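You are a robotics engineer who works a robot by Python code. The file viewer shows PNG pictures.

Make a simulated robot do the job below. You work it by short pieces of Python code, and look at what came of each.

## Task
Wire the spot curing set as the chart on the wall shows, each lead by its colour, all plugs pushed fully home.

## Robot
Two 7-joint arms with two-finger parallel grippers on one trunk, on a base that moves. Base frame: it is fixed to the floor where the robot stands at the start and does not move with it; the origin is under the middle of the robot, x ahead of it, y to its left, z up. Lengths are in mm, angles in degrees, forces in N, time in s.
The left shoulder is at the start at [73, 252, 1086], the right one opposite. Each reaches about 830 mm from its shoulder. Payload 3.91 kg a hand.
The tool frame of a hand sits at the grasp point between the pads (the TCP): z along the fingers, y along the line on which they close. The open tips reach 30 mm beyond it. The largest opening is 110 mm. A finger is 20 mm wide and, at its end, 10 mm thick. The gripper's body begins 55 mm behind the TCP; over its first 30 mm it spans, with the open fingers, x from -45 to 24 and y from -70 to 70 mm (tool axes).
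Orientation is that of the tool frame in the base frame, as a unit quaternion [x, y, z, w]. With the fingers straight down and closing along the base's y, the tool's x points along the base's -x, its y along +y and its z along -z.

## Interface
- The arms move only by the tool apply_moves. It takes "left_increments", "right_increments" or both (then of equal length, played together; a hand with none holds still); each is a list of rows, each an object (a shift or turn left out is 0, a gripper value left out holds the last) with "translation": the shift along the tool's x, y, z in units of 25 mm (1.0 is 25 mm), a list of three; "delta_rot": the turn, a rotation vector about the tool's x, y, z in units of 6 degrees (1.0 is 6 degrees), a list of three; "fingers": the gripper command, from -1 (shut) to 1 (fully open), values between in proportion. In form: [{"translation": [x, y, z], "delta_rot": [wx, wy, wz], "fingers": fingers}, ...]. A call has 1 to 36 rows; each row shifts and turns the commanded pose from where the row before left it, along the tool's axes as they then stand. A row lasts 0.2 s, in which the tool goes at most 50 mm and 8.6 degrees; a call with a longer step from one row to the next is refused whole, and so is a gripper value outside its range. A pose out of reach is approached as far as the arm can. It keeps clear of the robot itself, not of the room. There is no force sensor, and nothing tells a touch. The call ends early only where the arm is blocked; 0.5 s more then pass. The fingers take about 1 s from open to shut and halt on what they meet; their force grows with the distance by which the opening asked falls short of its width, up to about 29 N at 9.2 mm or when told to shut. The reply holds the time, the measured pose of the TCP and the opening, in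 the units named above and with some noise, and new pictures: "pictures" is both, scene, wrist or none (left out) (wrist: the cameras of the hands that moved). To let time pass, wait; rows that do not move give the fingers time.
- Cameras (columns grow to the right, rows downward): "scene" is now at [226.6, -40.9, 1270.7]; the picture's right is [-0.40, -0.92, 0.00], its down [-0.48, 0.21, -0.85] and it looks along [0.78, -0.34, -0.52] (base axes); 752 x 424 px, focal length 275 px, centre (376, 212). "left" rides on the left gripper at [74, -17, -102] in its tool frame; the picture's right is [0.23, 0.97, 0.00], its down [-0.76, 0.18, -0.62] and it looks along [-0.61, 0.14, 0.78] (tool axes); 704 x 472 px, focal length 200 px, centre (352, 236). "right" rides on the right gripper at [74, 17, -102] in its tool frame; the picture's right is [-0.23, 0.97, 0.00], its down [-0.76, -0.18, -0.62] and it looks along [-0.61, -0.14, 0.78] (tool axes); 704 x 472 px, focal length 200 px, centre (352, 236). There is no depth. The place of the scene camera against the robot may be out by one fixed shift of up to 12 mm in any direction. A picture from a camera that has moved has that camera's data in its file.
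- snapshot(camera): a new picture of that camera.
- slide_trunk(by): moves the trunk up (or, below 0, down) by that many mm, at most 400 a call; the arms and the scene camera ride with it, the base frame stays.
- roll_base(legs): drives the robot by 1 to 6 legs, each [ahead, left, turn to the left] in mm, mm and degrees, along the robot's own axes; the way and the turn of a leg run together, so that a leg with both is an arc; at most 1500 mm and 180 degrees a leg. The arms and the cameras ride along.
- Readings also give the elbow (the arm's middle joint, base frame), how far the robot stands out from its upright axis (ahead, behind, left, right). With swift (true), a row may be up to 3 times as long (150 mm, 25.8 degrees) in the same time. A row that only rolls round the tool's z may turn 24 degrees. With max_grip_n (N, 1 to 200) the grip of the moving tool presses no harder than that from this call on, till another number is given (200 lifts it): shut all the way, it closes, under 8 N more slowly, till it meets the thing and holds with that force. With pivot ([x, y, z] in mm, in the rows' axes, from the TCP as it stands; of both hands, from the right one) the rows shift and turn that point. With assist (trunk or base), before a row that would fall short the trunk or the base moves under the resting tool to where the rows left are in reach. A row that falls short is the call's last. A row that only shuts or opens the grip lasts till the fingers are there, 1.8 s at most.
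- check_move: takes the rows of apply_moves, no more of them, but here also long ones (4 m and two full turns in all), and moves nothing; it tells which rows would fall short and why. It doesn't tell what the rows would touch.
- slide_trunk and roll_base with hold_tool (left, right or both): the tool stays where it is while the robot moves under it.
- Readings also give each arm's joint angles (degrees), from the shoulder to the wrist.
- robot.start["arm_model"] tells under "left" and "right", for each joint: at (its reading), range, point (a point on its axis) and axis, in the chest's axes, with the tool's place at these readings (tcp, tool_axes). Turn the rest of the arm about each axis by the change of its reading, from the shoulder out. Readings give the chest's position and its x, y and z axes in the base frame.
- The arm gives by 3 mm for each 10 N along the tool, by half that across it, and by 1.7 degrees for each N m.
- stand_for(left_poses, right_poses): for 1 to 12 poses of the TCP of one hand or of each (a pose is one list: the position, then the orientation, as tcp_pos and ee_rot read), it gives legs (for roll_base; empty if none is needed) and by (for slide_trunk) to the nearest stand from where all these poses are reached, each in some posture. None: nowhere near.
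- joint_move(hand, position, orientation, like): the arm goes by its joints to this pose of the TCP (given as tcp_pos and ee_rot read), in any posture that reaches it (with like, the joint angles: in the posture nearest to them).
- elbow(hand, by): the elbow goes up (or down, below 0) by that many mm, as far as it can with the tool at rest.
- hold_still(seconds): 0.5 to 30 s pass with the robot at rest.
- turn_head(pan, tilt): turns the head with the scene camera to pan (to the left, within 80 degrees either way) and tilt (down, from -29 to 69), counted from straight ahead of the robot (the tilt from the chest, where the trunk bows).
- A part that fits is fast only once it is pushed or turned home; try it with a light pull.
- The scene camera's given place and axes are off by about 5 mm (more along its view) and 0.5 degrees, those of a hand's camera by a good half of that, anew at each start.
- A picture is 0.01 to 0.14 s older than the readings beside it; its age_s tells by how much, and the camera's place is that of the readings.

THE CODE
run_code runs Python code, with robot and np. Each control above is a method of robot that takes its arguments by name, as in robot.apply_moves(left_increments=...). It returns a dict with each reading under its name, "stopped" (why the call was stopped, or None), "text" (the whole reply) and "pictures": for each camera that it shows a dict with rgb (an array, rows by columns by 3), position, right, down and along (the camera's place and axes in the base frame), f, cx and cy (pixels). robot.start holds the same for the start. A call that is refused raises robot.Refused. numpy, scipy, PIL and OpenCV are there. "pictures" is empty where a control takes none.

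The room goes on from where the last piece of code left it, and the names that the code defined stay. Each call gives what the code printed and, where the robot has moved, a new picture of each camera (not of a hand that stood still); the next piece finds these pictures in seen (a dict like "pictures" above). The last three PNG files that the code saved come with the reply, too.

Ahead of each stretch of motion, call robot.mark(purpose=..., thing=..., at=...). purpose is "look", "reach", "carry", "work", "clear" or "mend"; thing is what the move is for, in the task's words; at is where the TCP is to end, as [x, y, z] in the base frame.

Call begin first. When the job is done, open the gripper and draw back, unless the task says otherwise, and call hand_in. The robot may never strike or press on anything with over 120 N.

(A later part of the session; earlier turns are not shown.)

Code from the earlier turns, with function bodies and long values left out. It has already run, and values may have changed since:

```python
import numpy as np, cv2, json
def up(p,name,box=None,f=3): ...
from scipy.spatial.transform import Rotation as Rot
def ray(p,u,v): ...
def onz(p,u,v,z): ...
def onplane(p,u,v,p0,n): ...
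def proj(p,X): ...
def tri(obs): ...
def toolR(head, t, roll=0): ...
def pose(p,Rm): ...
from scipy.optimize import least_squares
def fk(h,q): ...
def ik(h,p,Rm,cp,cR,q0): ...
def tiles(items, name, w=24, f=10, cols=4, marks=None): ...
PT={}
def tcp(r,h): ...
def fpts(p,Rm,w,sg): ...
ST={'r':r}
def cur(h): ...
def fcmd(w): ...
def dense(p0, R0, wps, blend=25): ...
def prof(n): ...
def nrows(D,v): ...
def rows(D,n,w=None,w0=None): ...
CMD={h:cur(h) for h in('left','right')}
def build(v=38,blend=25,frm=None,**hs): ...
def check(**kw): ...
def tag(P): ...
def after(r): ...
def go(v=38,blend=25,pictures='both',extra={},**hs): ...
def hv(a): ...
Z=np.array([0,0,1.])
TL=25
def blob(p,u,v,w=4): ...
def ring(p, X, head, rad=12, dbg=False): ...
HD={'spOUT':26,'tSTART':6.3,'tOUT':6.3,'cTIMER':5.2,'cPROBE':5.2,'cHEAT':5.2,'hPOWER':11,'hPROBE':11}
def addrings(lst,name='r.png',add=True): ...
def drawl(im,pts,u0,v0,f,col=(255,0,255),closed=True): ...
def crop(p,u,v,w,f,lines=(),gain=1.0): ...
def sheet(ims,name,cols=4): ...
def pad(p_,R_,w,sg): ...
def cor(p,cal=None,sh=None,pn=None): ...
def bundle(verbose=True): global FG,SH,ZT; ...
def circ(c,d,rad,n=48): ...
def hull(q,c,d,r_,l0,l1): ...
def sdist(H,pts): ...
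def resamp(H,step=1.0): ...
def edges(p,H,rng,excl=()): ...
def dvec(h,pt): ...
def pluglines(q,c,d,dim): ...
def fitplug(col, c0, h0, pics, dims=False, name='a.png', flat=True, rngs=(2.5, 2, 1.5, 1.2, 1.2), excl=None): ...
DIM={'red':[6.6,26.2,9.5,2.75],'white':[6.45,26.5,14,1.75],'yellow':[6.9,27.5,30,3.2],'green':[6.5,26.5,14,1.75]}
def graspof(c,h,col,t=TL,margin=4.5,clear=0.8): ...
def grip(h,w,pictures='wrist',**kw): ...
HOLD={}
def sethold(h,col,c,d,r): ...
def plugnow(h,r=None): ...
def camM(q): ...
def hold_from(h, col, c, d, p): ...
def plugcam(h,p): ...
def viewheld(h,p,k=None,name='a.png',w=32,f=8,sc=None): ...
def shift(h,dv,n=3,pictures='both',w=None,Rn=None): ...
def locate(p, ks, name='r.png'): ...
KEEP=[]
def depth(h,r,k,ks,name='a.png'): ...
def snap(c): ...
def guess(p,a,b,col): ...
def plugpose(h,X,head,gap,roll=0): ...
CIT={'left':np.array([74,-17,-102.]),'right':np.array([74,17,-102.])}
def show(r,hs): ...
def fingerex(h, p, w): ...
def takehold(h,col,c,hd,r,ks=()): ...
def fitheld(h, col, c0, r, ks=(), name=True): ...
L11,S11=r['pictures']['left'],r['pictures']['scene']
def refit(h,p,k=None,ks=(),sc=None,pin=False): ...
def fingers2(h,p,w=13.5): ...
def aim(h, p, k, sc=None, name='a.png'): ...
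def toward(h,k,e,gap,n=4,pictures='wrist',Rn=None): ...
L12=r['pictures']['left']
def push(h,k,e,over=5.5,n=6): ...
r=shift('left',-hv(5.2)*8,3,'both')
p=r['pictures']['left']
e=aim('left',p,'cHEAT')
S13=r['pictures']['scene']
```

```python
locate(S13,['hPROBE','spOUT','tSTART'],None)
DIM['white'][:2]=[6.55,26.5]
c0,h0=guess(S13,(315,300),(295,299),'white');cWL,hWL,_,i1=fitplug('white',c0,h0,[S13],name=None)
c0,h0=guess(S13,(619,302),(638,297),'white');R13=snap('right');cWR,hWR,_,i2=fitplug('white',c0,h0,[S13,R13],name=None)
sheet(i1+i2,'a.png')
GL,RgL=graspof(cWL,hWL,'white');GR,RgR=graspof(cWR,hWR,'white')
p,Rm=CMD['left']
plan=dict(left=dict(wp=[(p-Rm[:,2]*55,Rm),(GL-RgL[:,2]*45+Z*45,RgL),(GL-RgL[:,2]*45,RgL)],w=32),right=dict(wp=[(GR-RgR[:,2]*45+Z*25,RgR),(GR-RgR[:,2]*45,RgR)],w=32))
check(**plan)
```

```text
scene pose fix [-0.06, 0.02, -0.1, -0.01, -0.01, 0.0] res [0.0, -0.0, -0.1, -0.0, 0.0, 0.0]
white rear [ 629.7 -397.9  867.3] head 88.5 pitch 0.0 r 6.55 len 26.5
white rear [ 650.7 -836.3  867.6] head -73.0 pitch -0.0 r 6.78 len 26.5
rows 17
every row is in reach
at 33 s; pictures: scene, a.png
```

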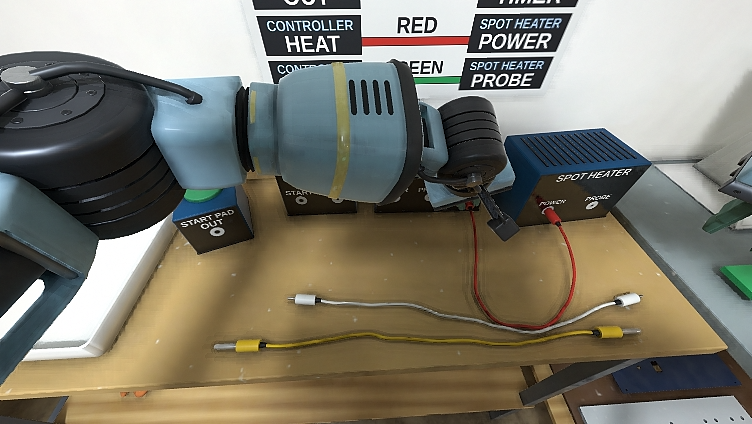

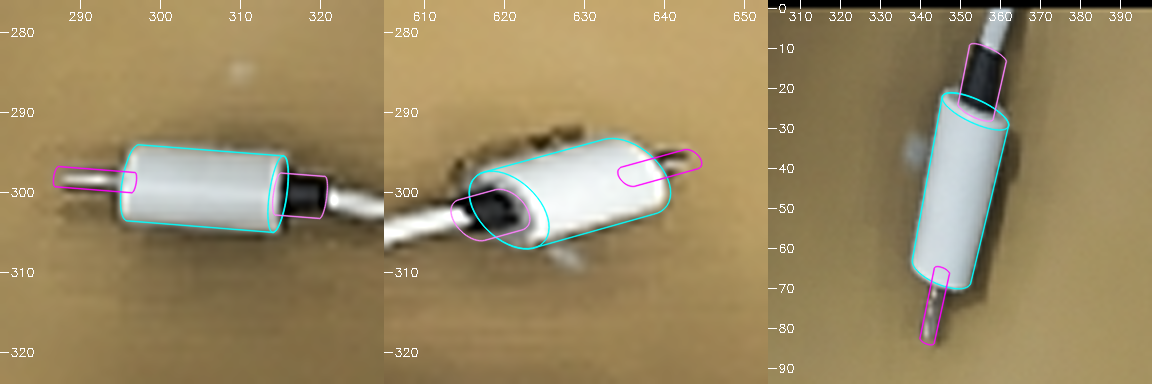

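```python
DIM['white'][0]=6.75
robot.mark(purpose='clear',thing='red lead',at=(p-Rm[:,2]*55).round().tolist())
grip('left',32,'none')
robot.mark(purpose='reach',thing='white lead',at=GL.round().tolist())
r=go(v=36,blend=20,left=dict(wp=[(p-Rm[:,2]*55,Rm),(GL-RgL[:,2]*45+Z*35,RgL),(GL-RgL[:,2]*30,RgL),(GL+Z*0.2,RgL)],w=32),right=dict(wp=[(GR-RgR[:,2]*55,RgR),(GR+Z*0.4,RgR)],w=32))
L14,R14,S14=[r['pictures'][k] for k in('left','right','scene')];KEEP+=[L14,R14,S14]
locate(L14,['tOUT','tSTART'],None)
cWL,hWL,_,i1=fitplug('white',cWL,hWL,[L14],name=None);cWR,hWR,_,i2=fitplug('white',cWR,hWR,[R14],name=None)
sheet(i1+i2+[crop(L14,352,205,48,4),crop(R14,352,205,48,4),crop(S14,468,203,24,8)],'a.png',3)
print(graspof(cWL,hWL,'white')[0],graspof(cWR,hWR,'white')[0])
```

```text
left [ 794.9 -632.3  922.2] err [-1.4 -0.1 -0.8] rot err [-0.1  0.2 -0.1] w 31.9 q [129.4, -7.6, -101.8, 77.8, -104.3, 56.4, -84.5]
chest [292.1, -514.0, 1097.9] t 33.3
left [ 627.  -396.4  894. ] err [-2.7  1.2  0.8] rot err [-0.1 -0.1 -0.1] w 31.9 q [139.6, 8.7, -112.3, 111.1, -79.6, 90.8, -3.0]
right [ 652.1 -834.2  893.2] err [ 1.4  2.3 -0.2] rot err [0.3 0.1 0.2] w 31.6 q [-24.8, 113.9, 46.1, 138.4, -102.7, 93.6, -30.6]
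chest [292.3, -513.9, 1097.5] t 37.4
left pose fix [-0.35, -0.21, -0.78, 0.04, -0.03, 0.01] res [-0.0, 0.1, 0.0, -0.2]
white rear [ 628.8 -398.7  867.9] head 89.3 pitch 0.1 r 7.11 len 26.5
white rear [ 651.9 -834.   867.8] head -73.3 pitch 0.1 r 6.98 len 26.5
[ 628.8 -398.4  893. ] [ 651.9 -834.2  893. ]
at 37 s; pictures: scene, right, left, a.png
```

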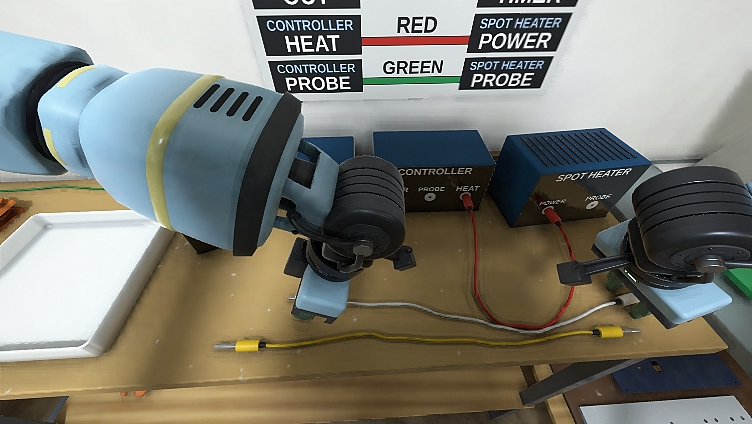

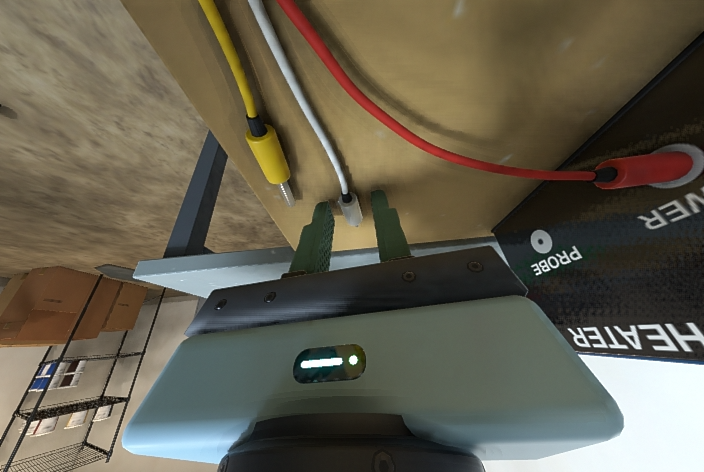

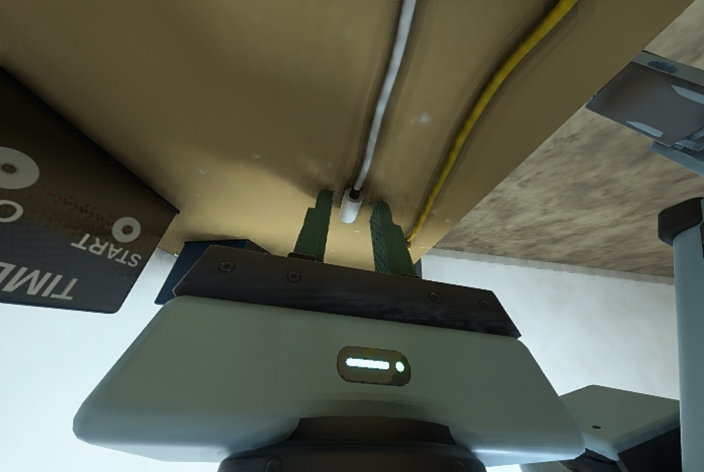

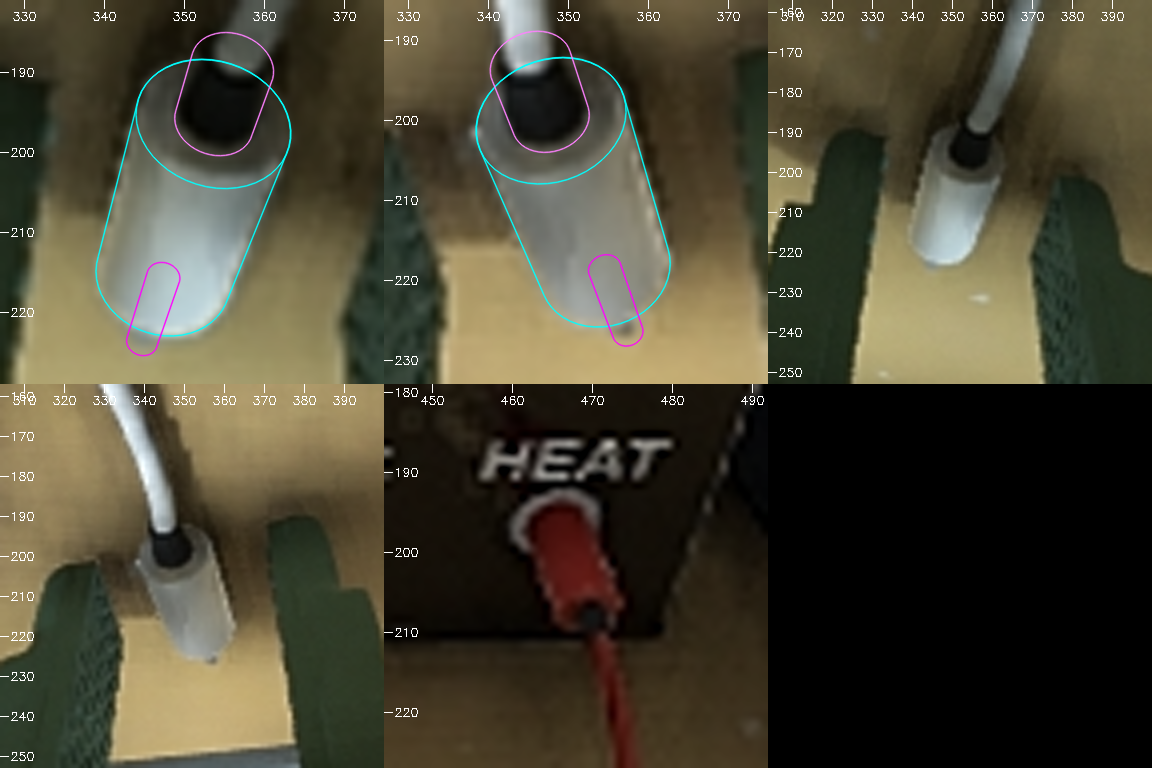

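```python
DIM['white'][0]=6.9
def close2(**dv):
    kw={}
    for h,d in dv.items():
        p,Rm=CMD[h];d=np.array(d,float);kw[h+'_increments']=[{'translation':(Rm.T@d/25).tolist(),'fingers':fcmd(24)},{'fingers':-1}];CMD[h]=(p+d,Rm)
    r=robot.apply_moves(pictures='wrist',**kw);after(r);show(r,list(dv));return r
r=close2(left=[1.3,-1.8,-0.8],right=[0,0,0])
fitheld('left','white',cWL,r,['tSTART']);fitheld('right','white',cWR,r,['hPROBE'])
```

```text
left [ 629.6 -399.7  892.2] err [-1.4 -0.3 -0.2] rot err [-0.1 -0.1 -0.1] w 12.3 q [139.4, 8.3, -112.3, 110.4, -79.7, 90.8, -3.2]
right [ 652.5 -834.7  892.8] err [ 1.7  1.9 -0.6] rot err [ 0.3  0.  -0.2] w 12.4 q [-24.8, 113.9, 46.1, 138.3, -102.5, 93.6, -30.3]
chest [292.2, -513.8, 1097.5] t 38.1
left pose fix [-0.08, 0.57, -0.09, -0.02, -0.01, -0.02] res [-0.0, 0.0]
left rear [ 628.5 -399.8  867.7] in tool [10.5  1.2 22.2] [-0.907, 0.0, 0.421]
right pose fix [-0.15, 1.12, 0.13, -0.03, -0.02, 0.03] res [-0.0, 0.1]
right rear [ 651.7 -835.2  867.7] in tool [10.2 -0.9 23. ] [-0.909, 0.0, 0.418]
at 38 s; pictures: scene, right, left, g_left.png, g_right.png
```

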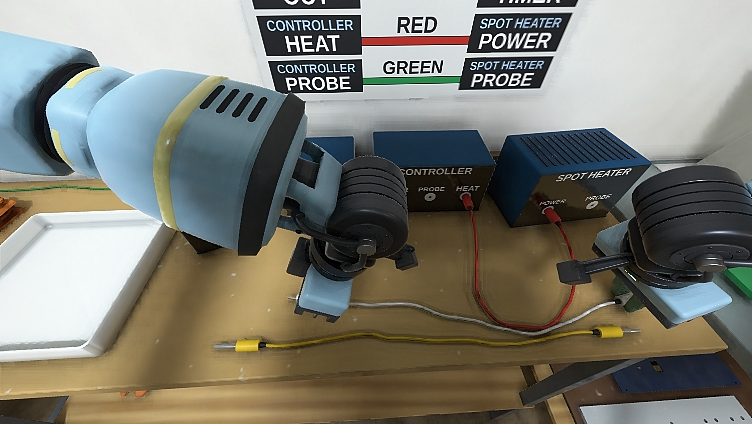

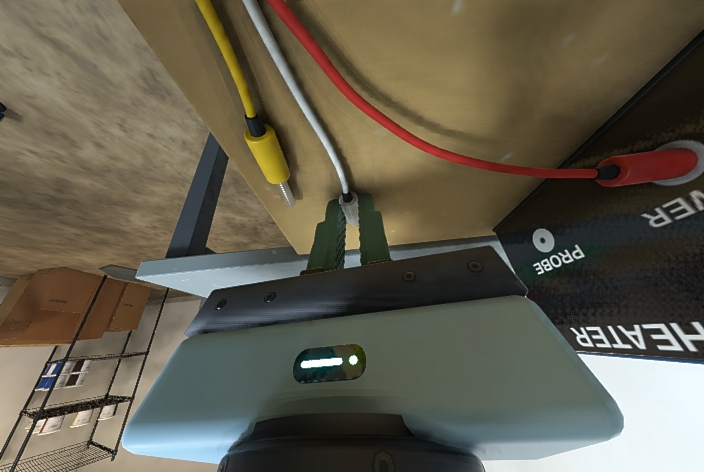

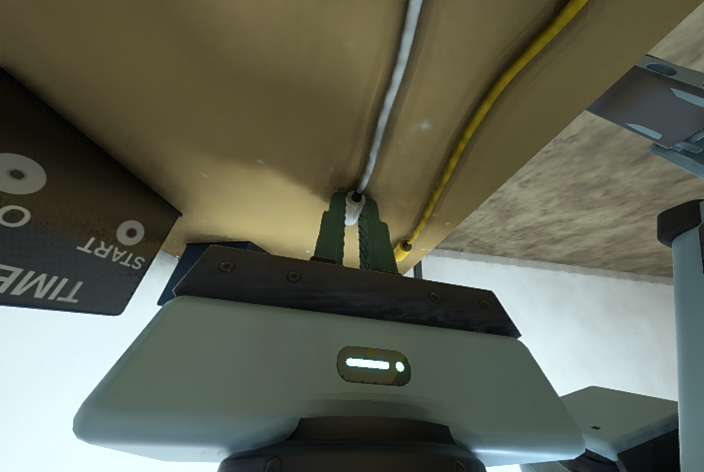

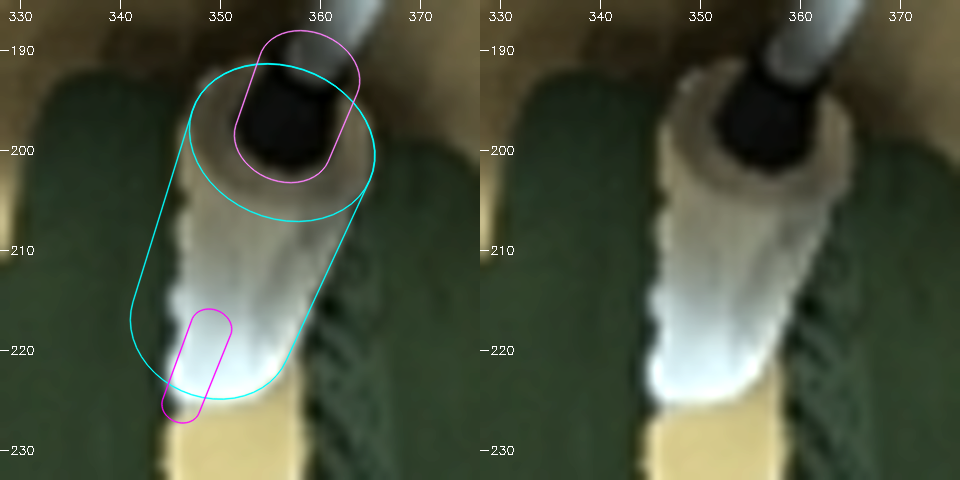

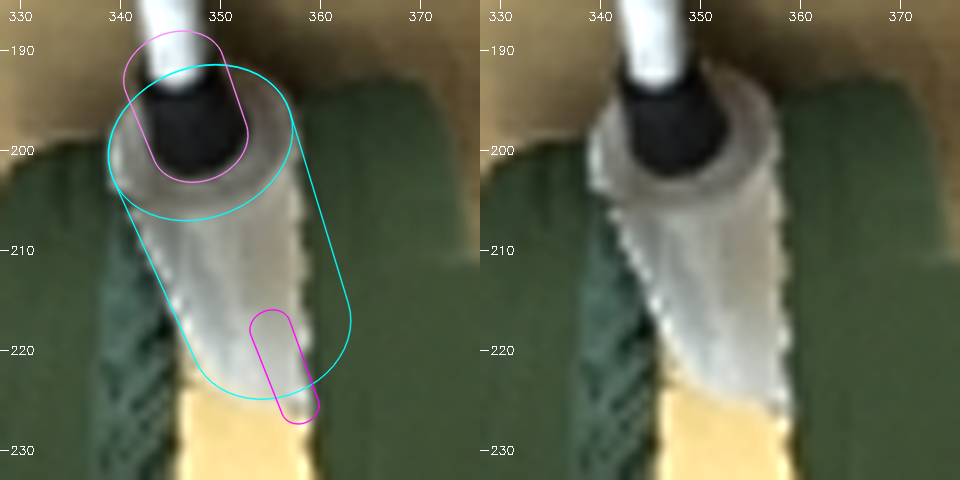

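```python
HD['tOUT']=HD['tSTART']=float(np.degrees(np.arctan2(*((PT['tOUT']-PT['tSTART'])[:2]*[1,-1]))));print(HD['tOUT'])
HD['cTIMER']=HD['cPROBE']=HD['cHEAT']=float(np.degrees(np.arctan2(*((PT['cHEAT']-PT['cTIMER'])[:2]*[1,-1]))));print(HD['cHEAT'])
HD['hPOWER']=HD['hPROBE']=float(np.degrees(np.arctan2(*((PT['hPROBE']-PT['hPOWER'])[:2]*[1,-1]))));print(HD['hPOWER'])
pq,Rh=plugpose('left',PT['tOUT'],HD['tOUT'],14,0)
plan=dict(left=dict(wp=[(CMD['left'][0]+[5,-5,42],toolR(80,TL)),([715,-412,932],toolR(12,TL)),(pq,Rh)]),
          right=dict(wp=[(CMD['right'][0]+[-5,22,55],toolR(-68,TL)),([685,-690,985],toolR(-15,TL))]))
b=build(v=32,**plan);t=robot.check_move(**b)['text'];print(t)
if 'every row' in t:
    robot.mark(purpose='carry',thing='white lead',at=pq.round().tolist())
    r=go(v=32,**plan);L15,R15,S15=[r['pictures'][k] for k in('left','right','scene')];KEEP+=[L15,R15,S15]
    refit('left',L15,'tOUT',['tSTART','cTIMER','cPROBE']);e=aim('left',L15,'tOUT',sc=S15)
```

```text
6.494201519474013
5.057989535778437
11.495533962260698
every row is in reach
left [ 750.2 -415.4  925.2] err [-0.1  0.2 -0.3] rot err [-0.  0. -0.] w 12.3 q [139.9, 18.0, -109.3, 107.7, -102.1, 71.2, -88.8]
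right [ 683.3 -689.3  986. ] err [-1.7  0.7  1. ] rot err [-0.   0.1 -0.2] w 12.3 q [-19.5, 131.0, 62.3, 137.8, -94.2, 81.5, -72.0]
chest [291.8, -512.9, 1095.3] t 41.9
left pose fix [0.65, -0.44, -1.11, 0.02, 0.0, 0.11] res [0.0, 0.2, 0.1, -0.2, -0.1, -0.0]
refit pitch 2.6 y -0.02 along -0.01 up 0.03
tip - socket: along -15.6 left 0.6 up 0.6 | plug head 6.4 pitch 2.5
ring off [ 0.2 -0.2] n 22 | tip - socket: along -15.6 left 0.34 up 0.78 | head 6.4 pitch 2.5
at 42 s; pictures: scene, right, left, a.png
```

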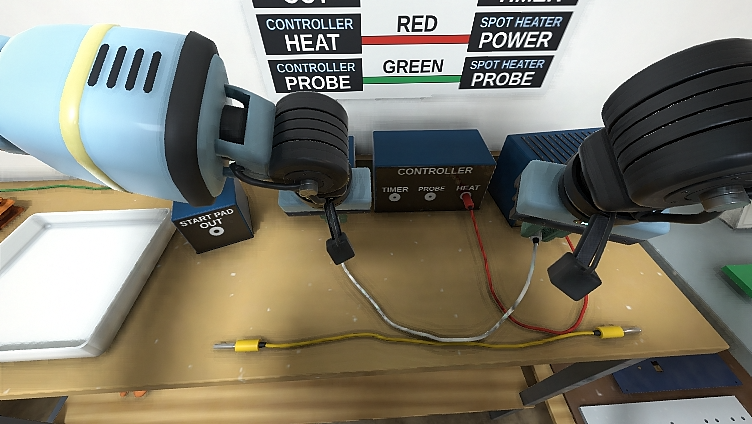

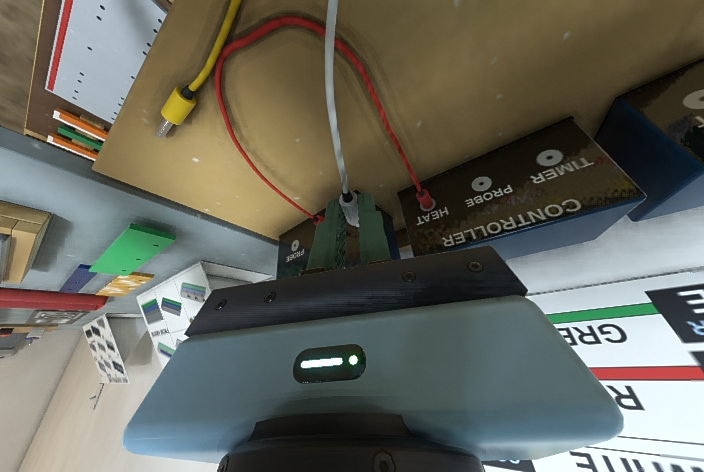

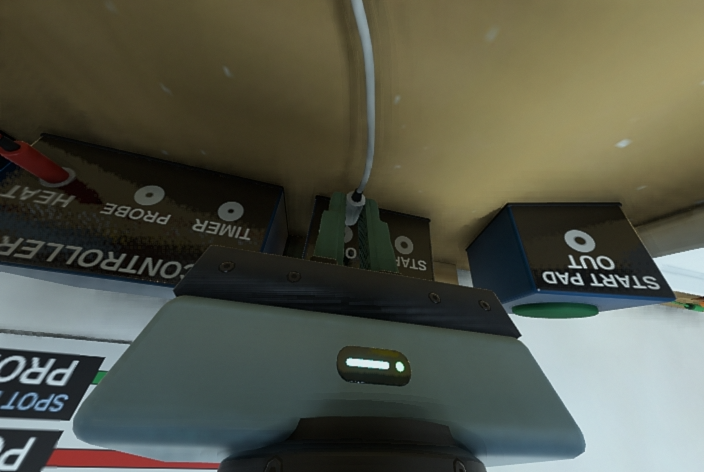

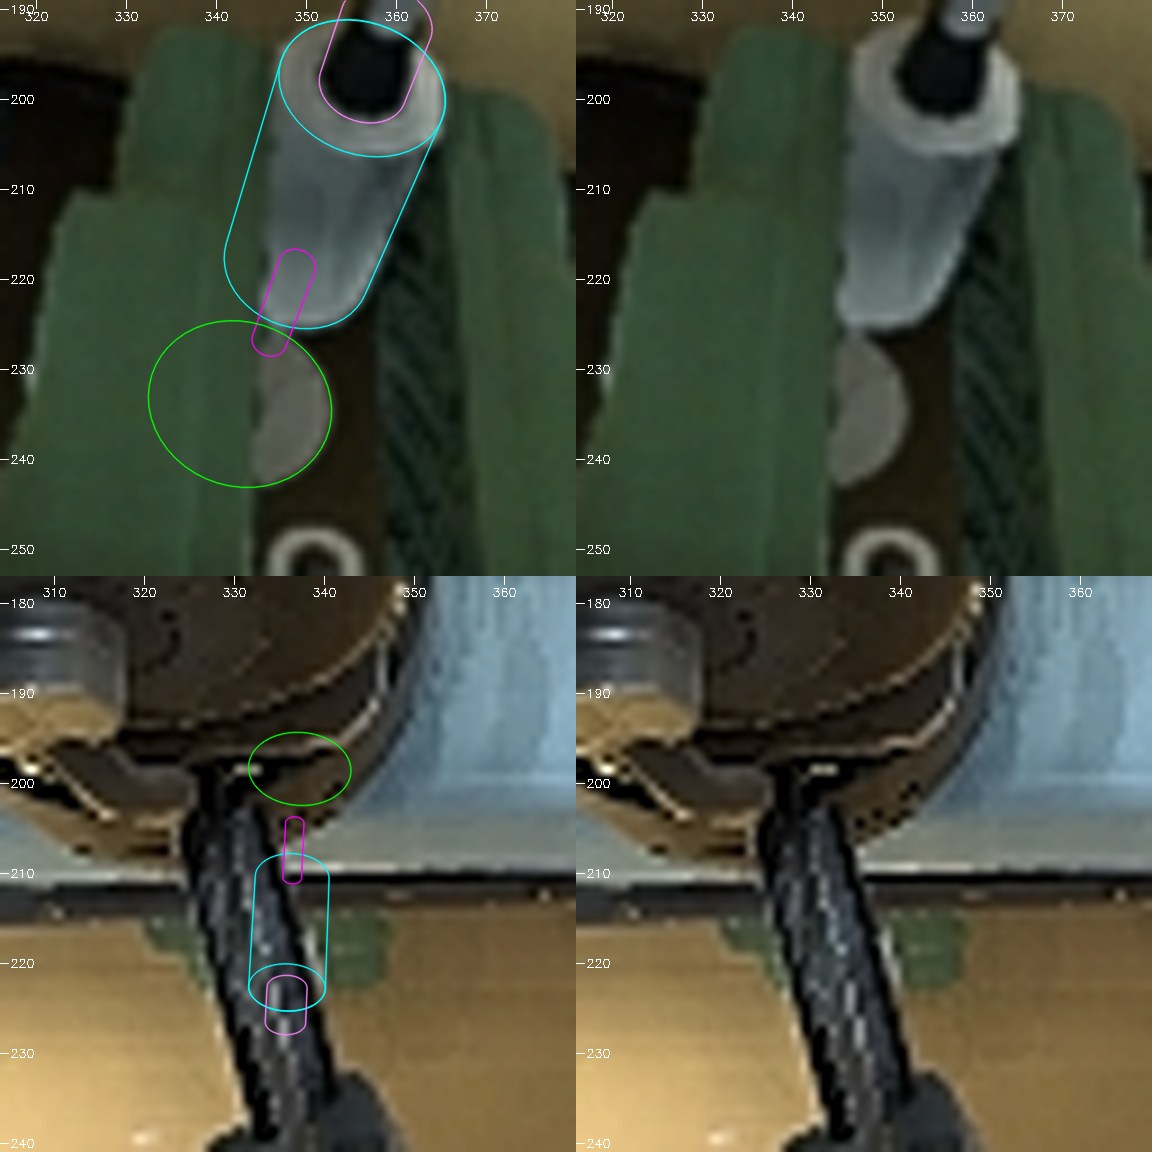

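```python
def unpitch(h,p,deg):
    c,d=plugcam(h,p);ay=tcp(ST['r'],h)[1][:,1];piv=c+d*10;d=Rot.from_rotvec(ay*np.radians(deg)).apply(d);hold_from(h,HOLD[h]['col'],piv-d*10,d,p)
unpitch('left',L15,1.3);e=aim('left',L15,'tOUT')
robot.mark(purpose='work',thing='white lead',at=(CMD['left'][0]+hv(6.5)*29).round().tolist())
r=toward('left','tOUT',e,2.5,3);p=r['pictures']['left'];locate(p,['tSTART','cTIMER','cPROBE'],None);e=aim('left',p,'tOUT')
```

```text
ring off [ 0.2 -0.2] n 23 | tip - socket: along -15.6 left 0.34 up 0.08 | head 6.4 pitch 1.2
left [ 762.6 -414.1  926.4] err [-0.8  0.4  1. ] rot err [-0.   0.1 -0. ] w 12.3 q [139.3, 17.4, -109.2, 104.7, -101.7, 70.8, -91.2]
chest [291.9, -512.9, 1095.3] t 42.8
left pose fix [-0.25, -0.87, 0.13, 0.02, -0.01, 0.09] res [-0.1, 0.1, -0.0, -0.2, 0.0, -0.0]
ring off [ 0.4 -0.3] n 12 | tip - socket: along -2.1 left -1.09 up 0.30 | head 6.3 pitch 1.1
at 43 s; pictures: scene, left, a.png
```

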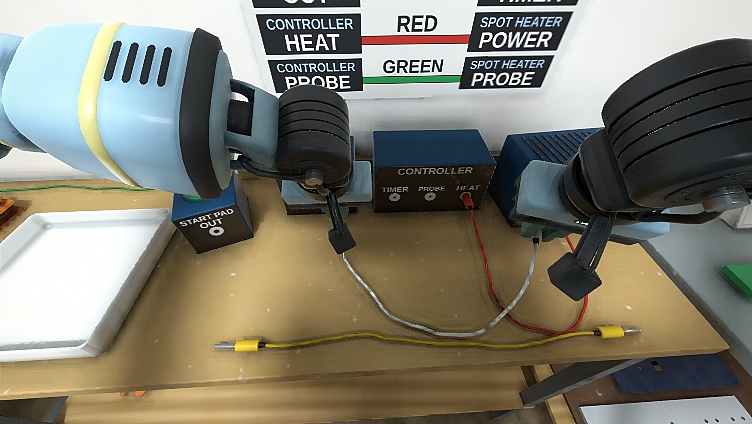

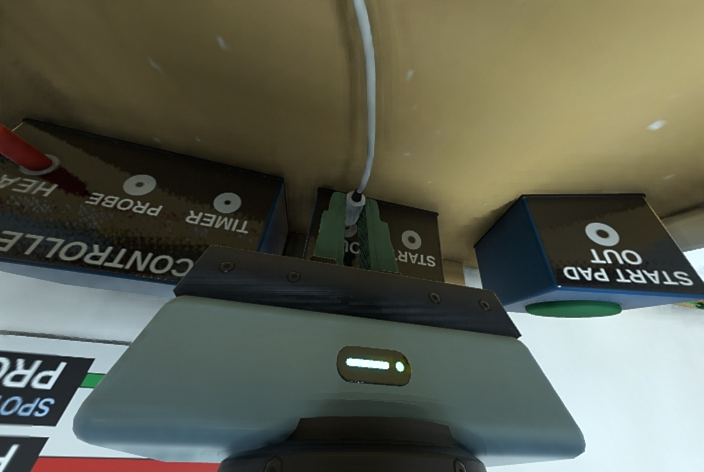

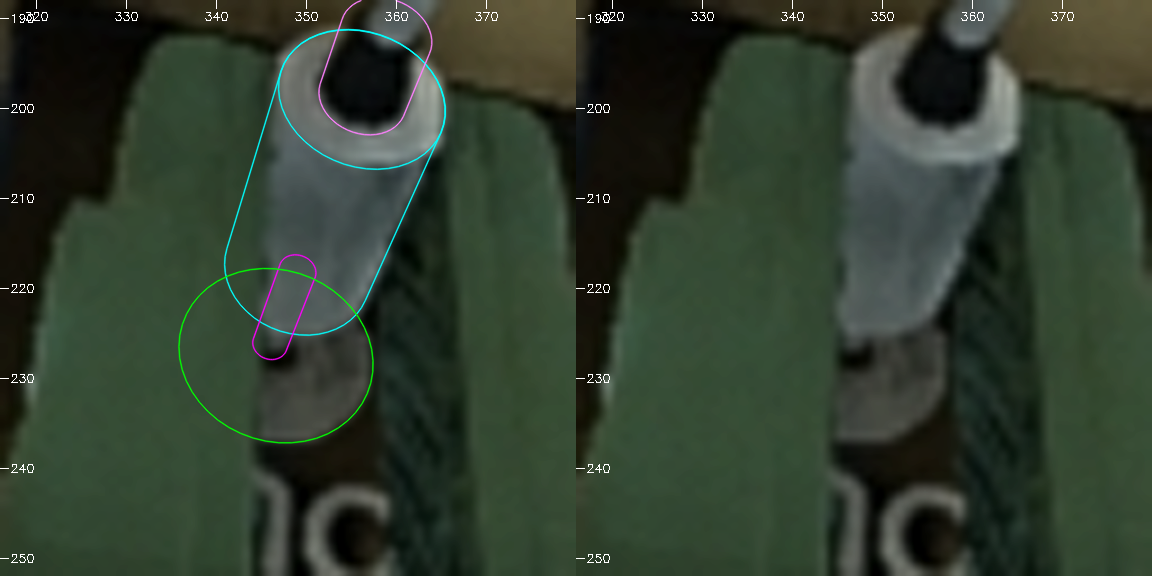

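```python
e2=e+hv(HD['tOUT']+90)*0.25-Z*0.2
r=push('left','tOUT',e2,over=5.5,n=7);p=r['pictures']['left'];locate(p,['tSTART','cTIMER','cPROBE'],None);e=aim('left',p,'tOUT')
```

```text
left [ 780.2 -412.6  925.6] err [-4.6 -1.4  0.3] rot err [-0.   0.7 -0.3] w 12.3 q [139.5, 16.6, -109.7, 100.3, -99.5, 69.5, -95.2]
chest [292.8, -512.8, 1093.4] t 44.6
left pose fix [0.49, -0.04, -0.5, 0.0, 0.03, 0.02] res [0.1, 0.1, -0.0, -0.1, 0.0, 0.0]
ring off [-0.1  0. ] n 7 | tip - socket: along 14.7 left 0.37 up -0.33 | head 6.4 pitch 0.4
at 45 s; pictures: scene, left, a.png
```

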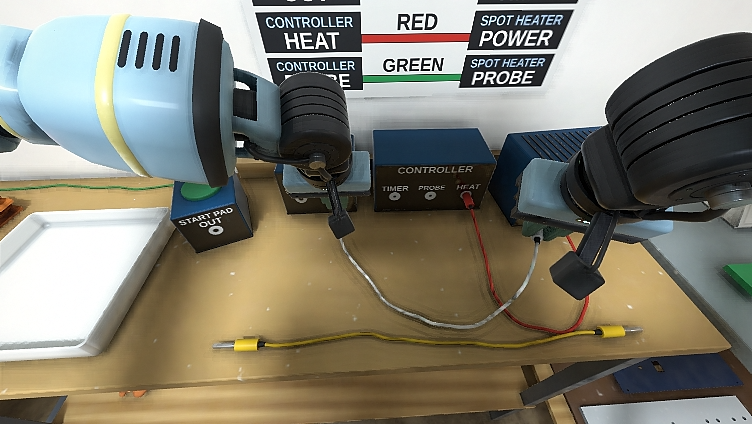

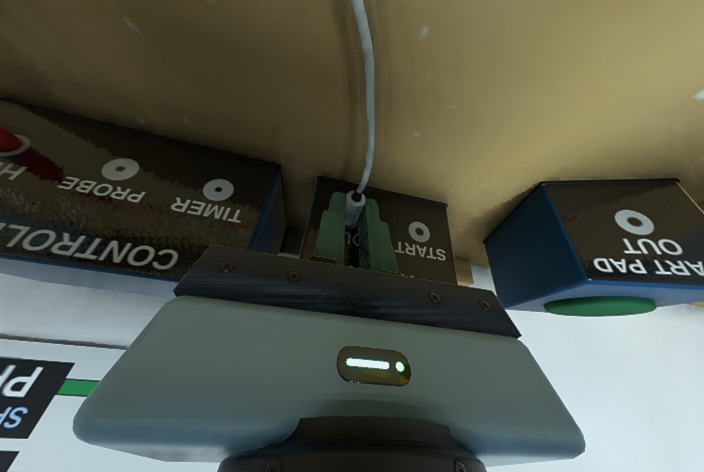

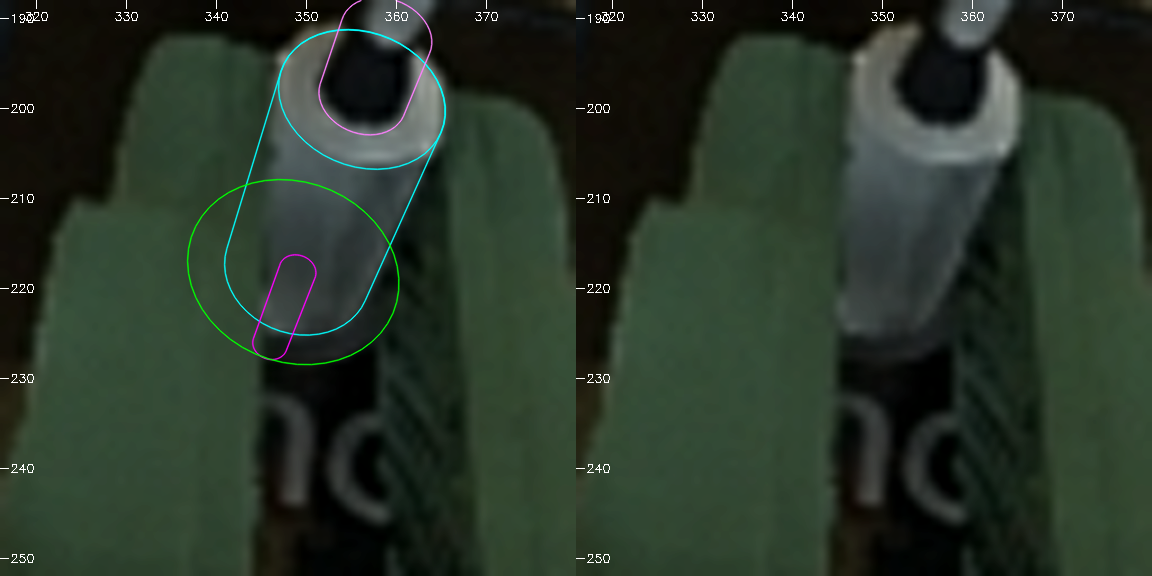

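```python
def pull(h,k,back,ks):
    r=shift(h,-hv(HD[k])*back,3,'wrist');p=r['pictures'][h];locate(p,ks,None);aim(h,p,k);return r
r=pull('left','tOUT',6.4,['tSTART','cTIMER','cPROBE'])
for roll in(0,12,20):
    pq,Rh=plugpose('right',PT['cTIMER'],HD['cTIMER'],14,roll);ph,_=plugpose('right',PT['cTIMER'],HD['cTIMER'],-20,roll);p,Rm=CMD['left']
    check(left=dict(wp=[(p-Rm[:,2]*55,Rm),([610,-250,1030],toolR(65,TL))]),right=dict(wp=[([705,-640,975],toolR(-8,TL,roll/2)),([728,-525,932],Rh),(pq,Rh),(ph,Rh)]))
```

```text
left [ 780.4 -411.9  924.6] err [ 1.9 -0.1 -0.7] rot err [ 0.   0.  -0.2] w 12.3 q [139.6, 16.8, -109.8, 101.2, -100.6, 69.5, -94.0]
chest [293.4, -512.9, 1093.5] t 45.3
left pose fix [0.33, -0.01, -1.22, -0.0, 0.03, 0.02] res [0.1, 0.1, -0.1, -0.1, 0.0, 0.0]
ring off [0.  0.1] n 7 | tip - socket: along 14.9 left 0.34 up -0.29 | head 6.4 pitch 1.2
rows 12
right hand would fall short: row 7, 8, 9, 10 (row 7: joint 2 at its end (1 is at the shoulder); short by 21.0 mm and 2.0 degrees; another posture of the arm reaches the last pose; with assist the robot looks for a place from which the rows are in reach)
rows 12
right hand would fall short: row 9, 10, 12 (row 9: joint 2 at its end (1 is at the shoulder); short by 11.0 mm and 1.0 degrees; another posture of the arm reaches the last pose; with assist the robot looks for a place from which the rows are in reach)
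rows 12
every row is in reach
at 45 s; pictures: scene, a.png
```

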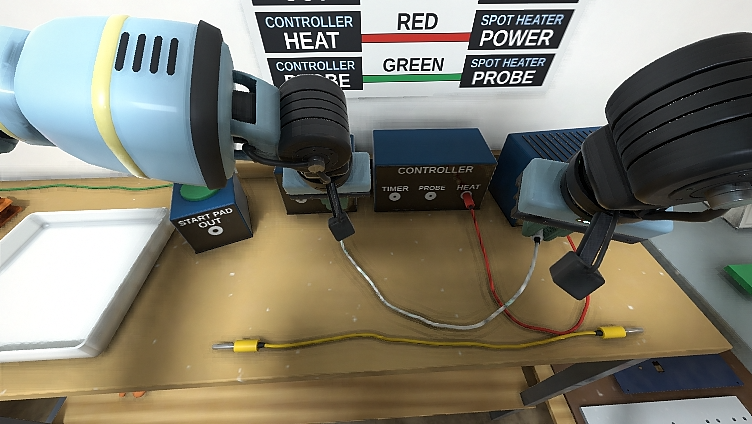

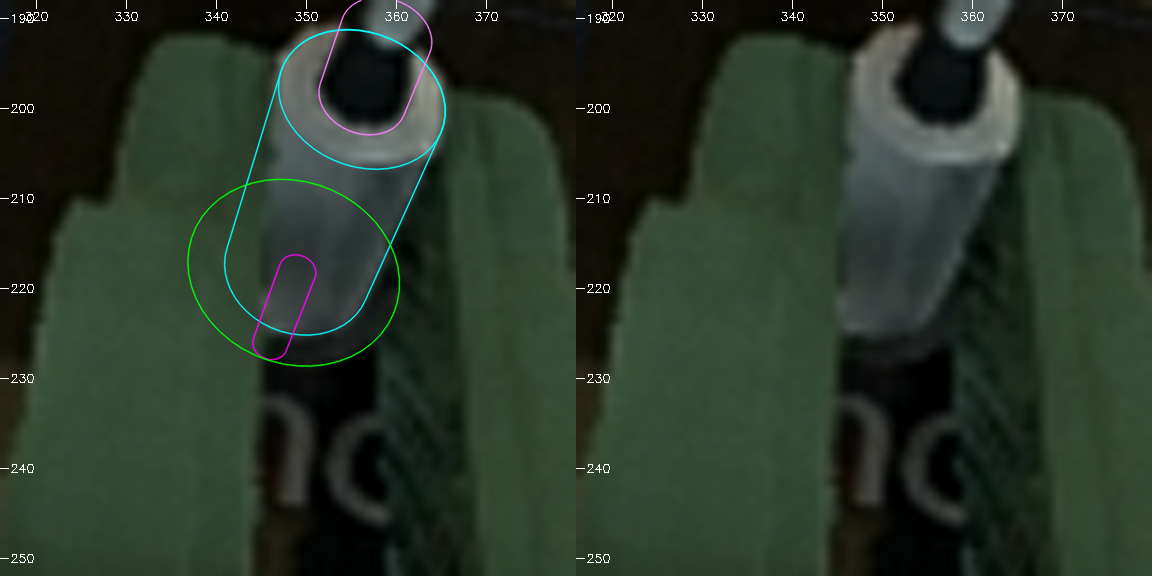

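```python
roll=24;pq,Rh=plugpose('right',PT['cTIMER'],HD['cTIMER'],12,roll);p,Rm=CMD['left']
robot.mark(purpose='clear',thing='white lead',at=(p-Rm[:,2]*55).round().tolist())
grip('left',32,'none')
robot.mark(purpose='carry',thing='white lead',at=pq.round().tolist())
r=go(v=34,left=dict(wp=[(p-Rm[:,2]*55,Rm),([600,-250,1020],toolR(70,TL))]),right=dict(wp=[([705,-640,975],toolR(-8,TL,roll/2)),([730,-530,930],Rh),(pq,Rh)]))
L16,R16,S16=[r['pictures'][k] for k in('left','right','scene')];KEEP+=[L16,R16,S16]
e=aim('right',R16,'cTIMER',sc=S16)
```

```text
left [ 777.  -410.9  925.5] err [-1.5  1.   0.2] rot err [ 0.1 -0.2 -0. ] w 32.2 q [139.7, 16.9, -109.9, 101.7, -100.7, 69.5, -93.7]
chest [292.9, -512.5, 1093.2] t 45.9
left [ 600.2 -248.8 1020. ] err [0.2 1.2 0. ] rot err [-0.2  0.2  0.2] w 32.2 q [156.8, 40.7, -106.7, 130.6, -78.2, 99.9, -34.2]
right [ 761.9 -521.7  923.3] err [-0.4  2.   0.4] rot err [ 0.  -0.1 -0.2] w 12.3 q [-39.7, 144.7, 66.3, 118.3, -109.7, 48.6, -78.7]
chest [293.0, -513.5, 1096.0] t 49.2
ring off [1.1 0.4] n 24 | tip - socket: along -12.9 left 1.41 up -1.04 | head 4.8 pitch -0.1
at 49 s; pictures: scene, right, left, a.png
```

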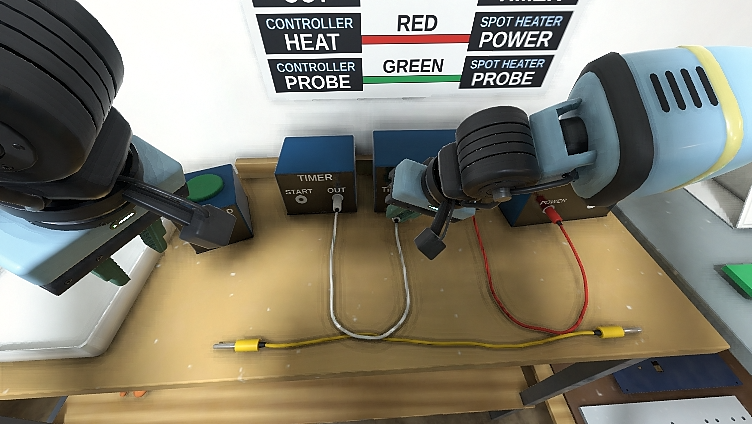

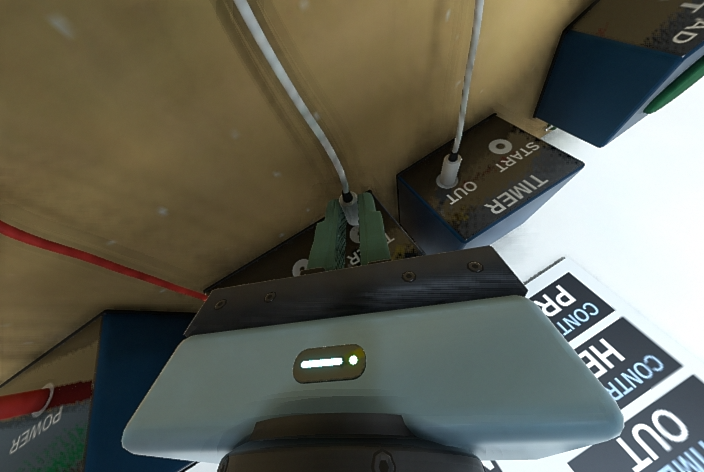

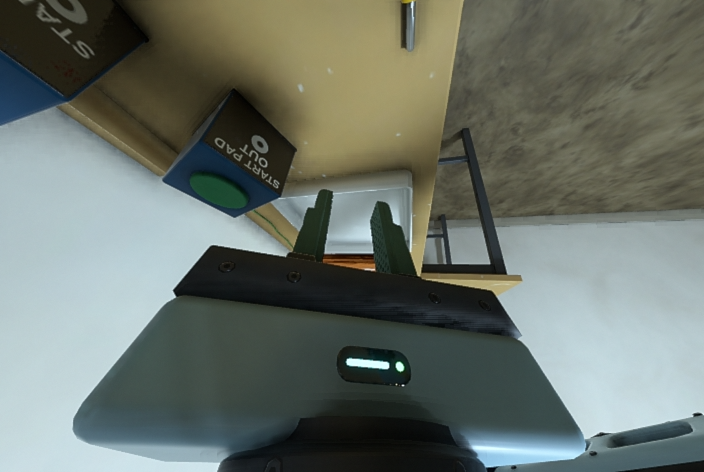

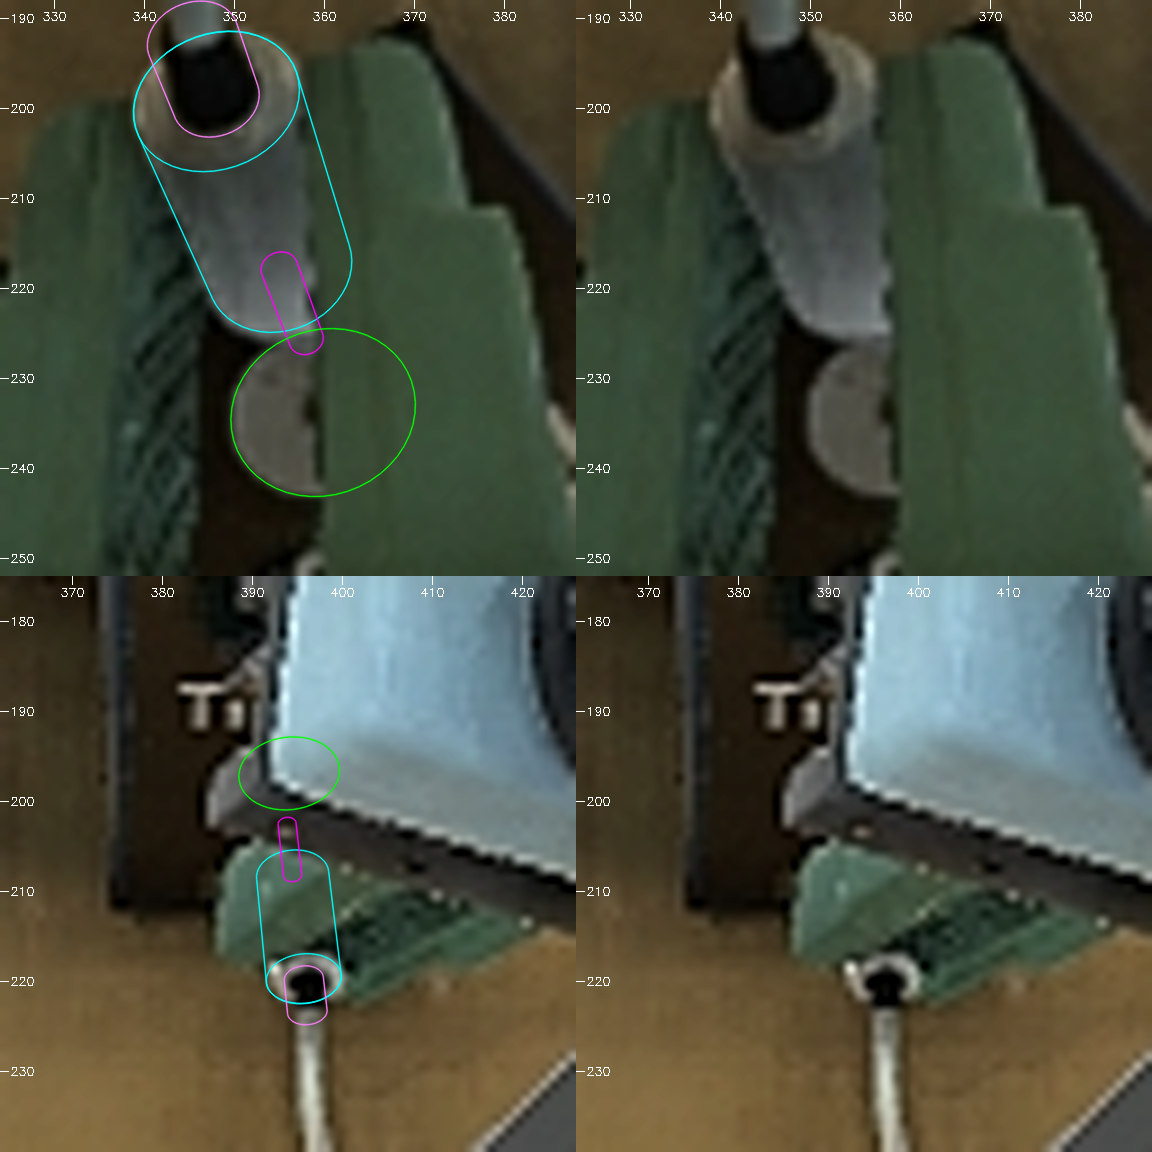

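```python
unpitch('right',R16,-1.3);e=aim('right',R16,'cTIMER')
robot.mark(purpose='work',thing='white lead',at=(CMD['right'][0]+hv(5)*27).round().tolist())
r=toward('right','cTIMER',e,2.5,3);p=r['pictures']['right'];KEEP.append(p);e=aim('right',p,'cTIMER')
```

```text
ring off [1.1 0.4] n 23 | tip - socket: along -12.9 left 1.11 up -0.40 | head 4.3 pitch 1.1
right [ 773.1 -523.1  923.1] err [ 0.3  0.8 -0.3] rot err [-0.2  0.2 -0.3] w 12.3 q [-41.1, 144.8, 67.3, 116.1, -108.8, 48.7, -81.1]
chest [293.5, -513.2, 1098.2] t 50.2
ring off [-0.   0.3] n 12 | tip - socket: along -1.7 left 0.65 up -0.03 | head 4.4 pitch 1.1
at 50 s; pictures: scene, right, a.png
```

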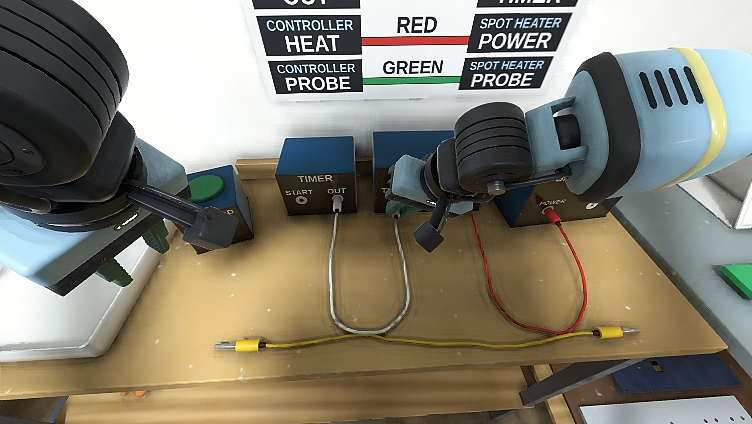

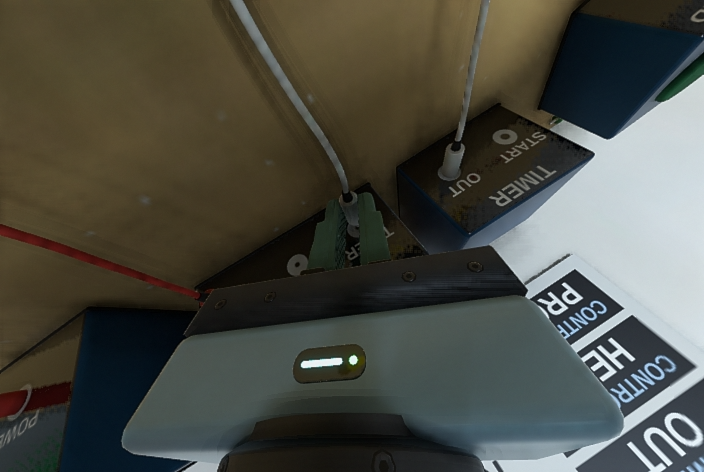

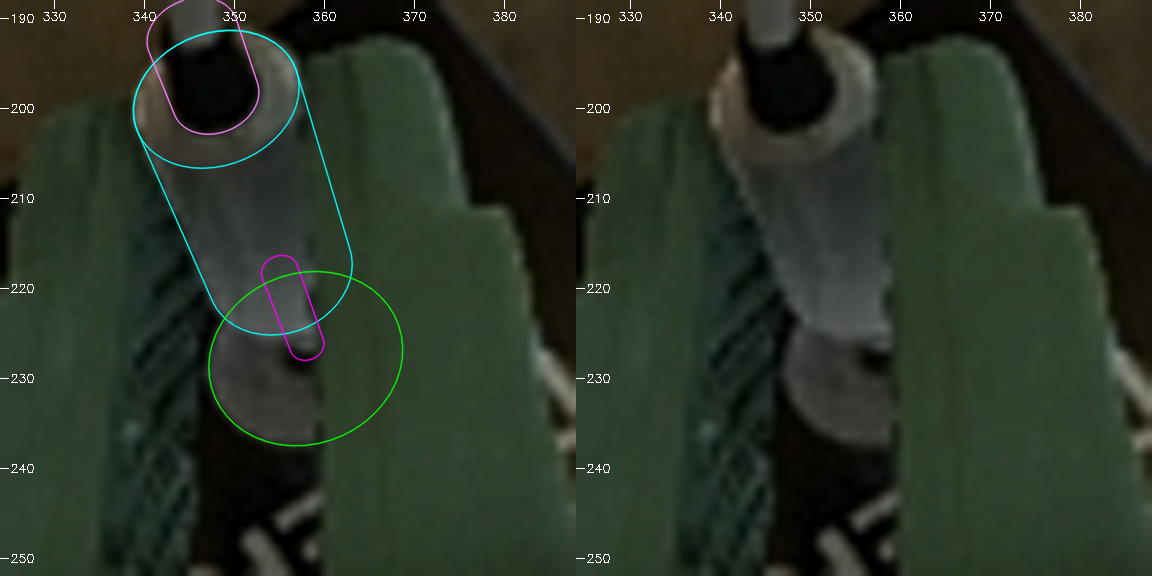

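```python
r=push('right','cTIMER',e,over=6,n=7);p=r['pictures']['right'];locate(p,['tSTART','cPROBE'],None);e=aim('right',p,'cTIMER')
```

```text
right [ 787.9 -522.5  924.1] err [-6.6  0.1  0.7] rot err [-0.2  0.5  0.2] w 12.3 q [-41.2, 145.6, 66.9, 112.0, -104.9, 47.1, -86.1]
chest [290.3, -513.0, 1098.2] t 52.0
right pose fix [0.75, 0.03, -1.07, 0.01, 0.06, 0.13] res [0.1, 0.1, -0.1, -0.1]
ring off [0.5 0.2] n 8 | tip - socket: along 11.9 left -0.28 up 1.22 | head 4.8 pitch 0.6
at 52 s; pictures: scene, right, a.png
```

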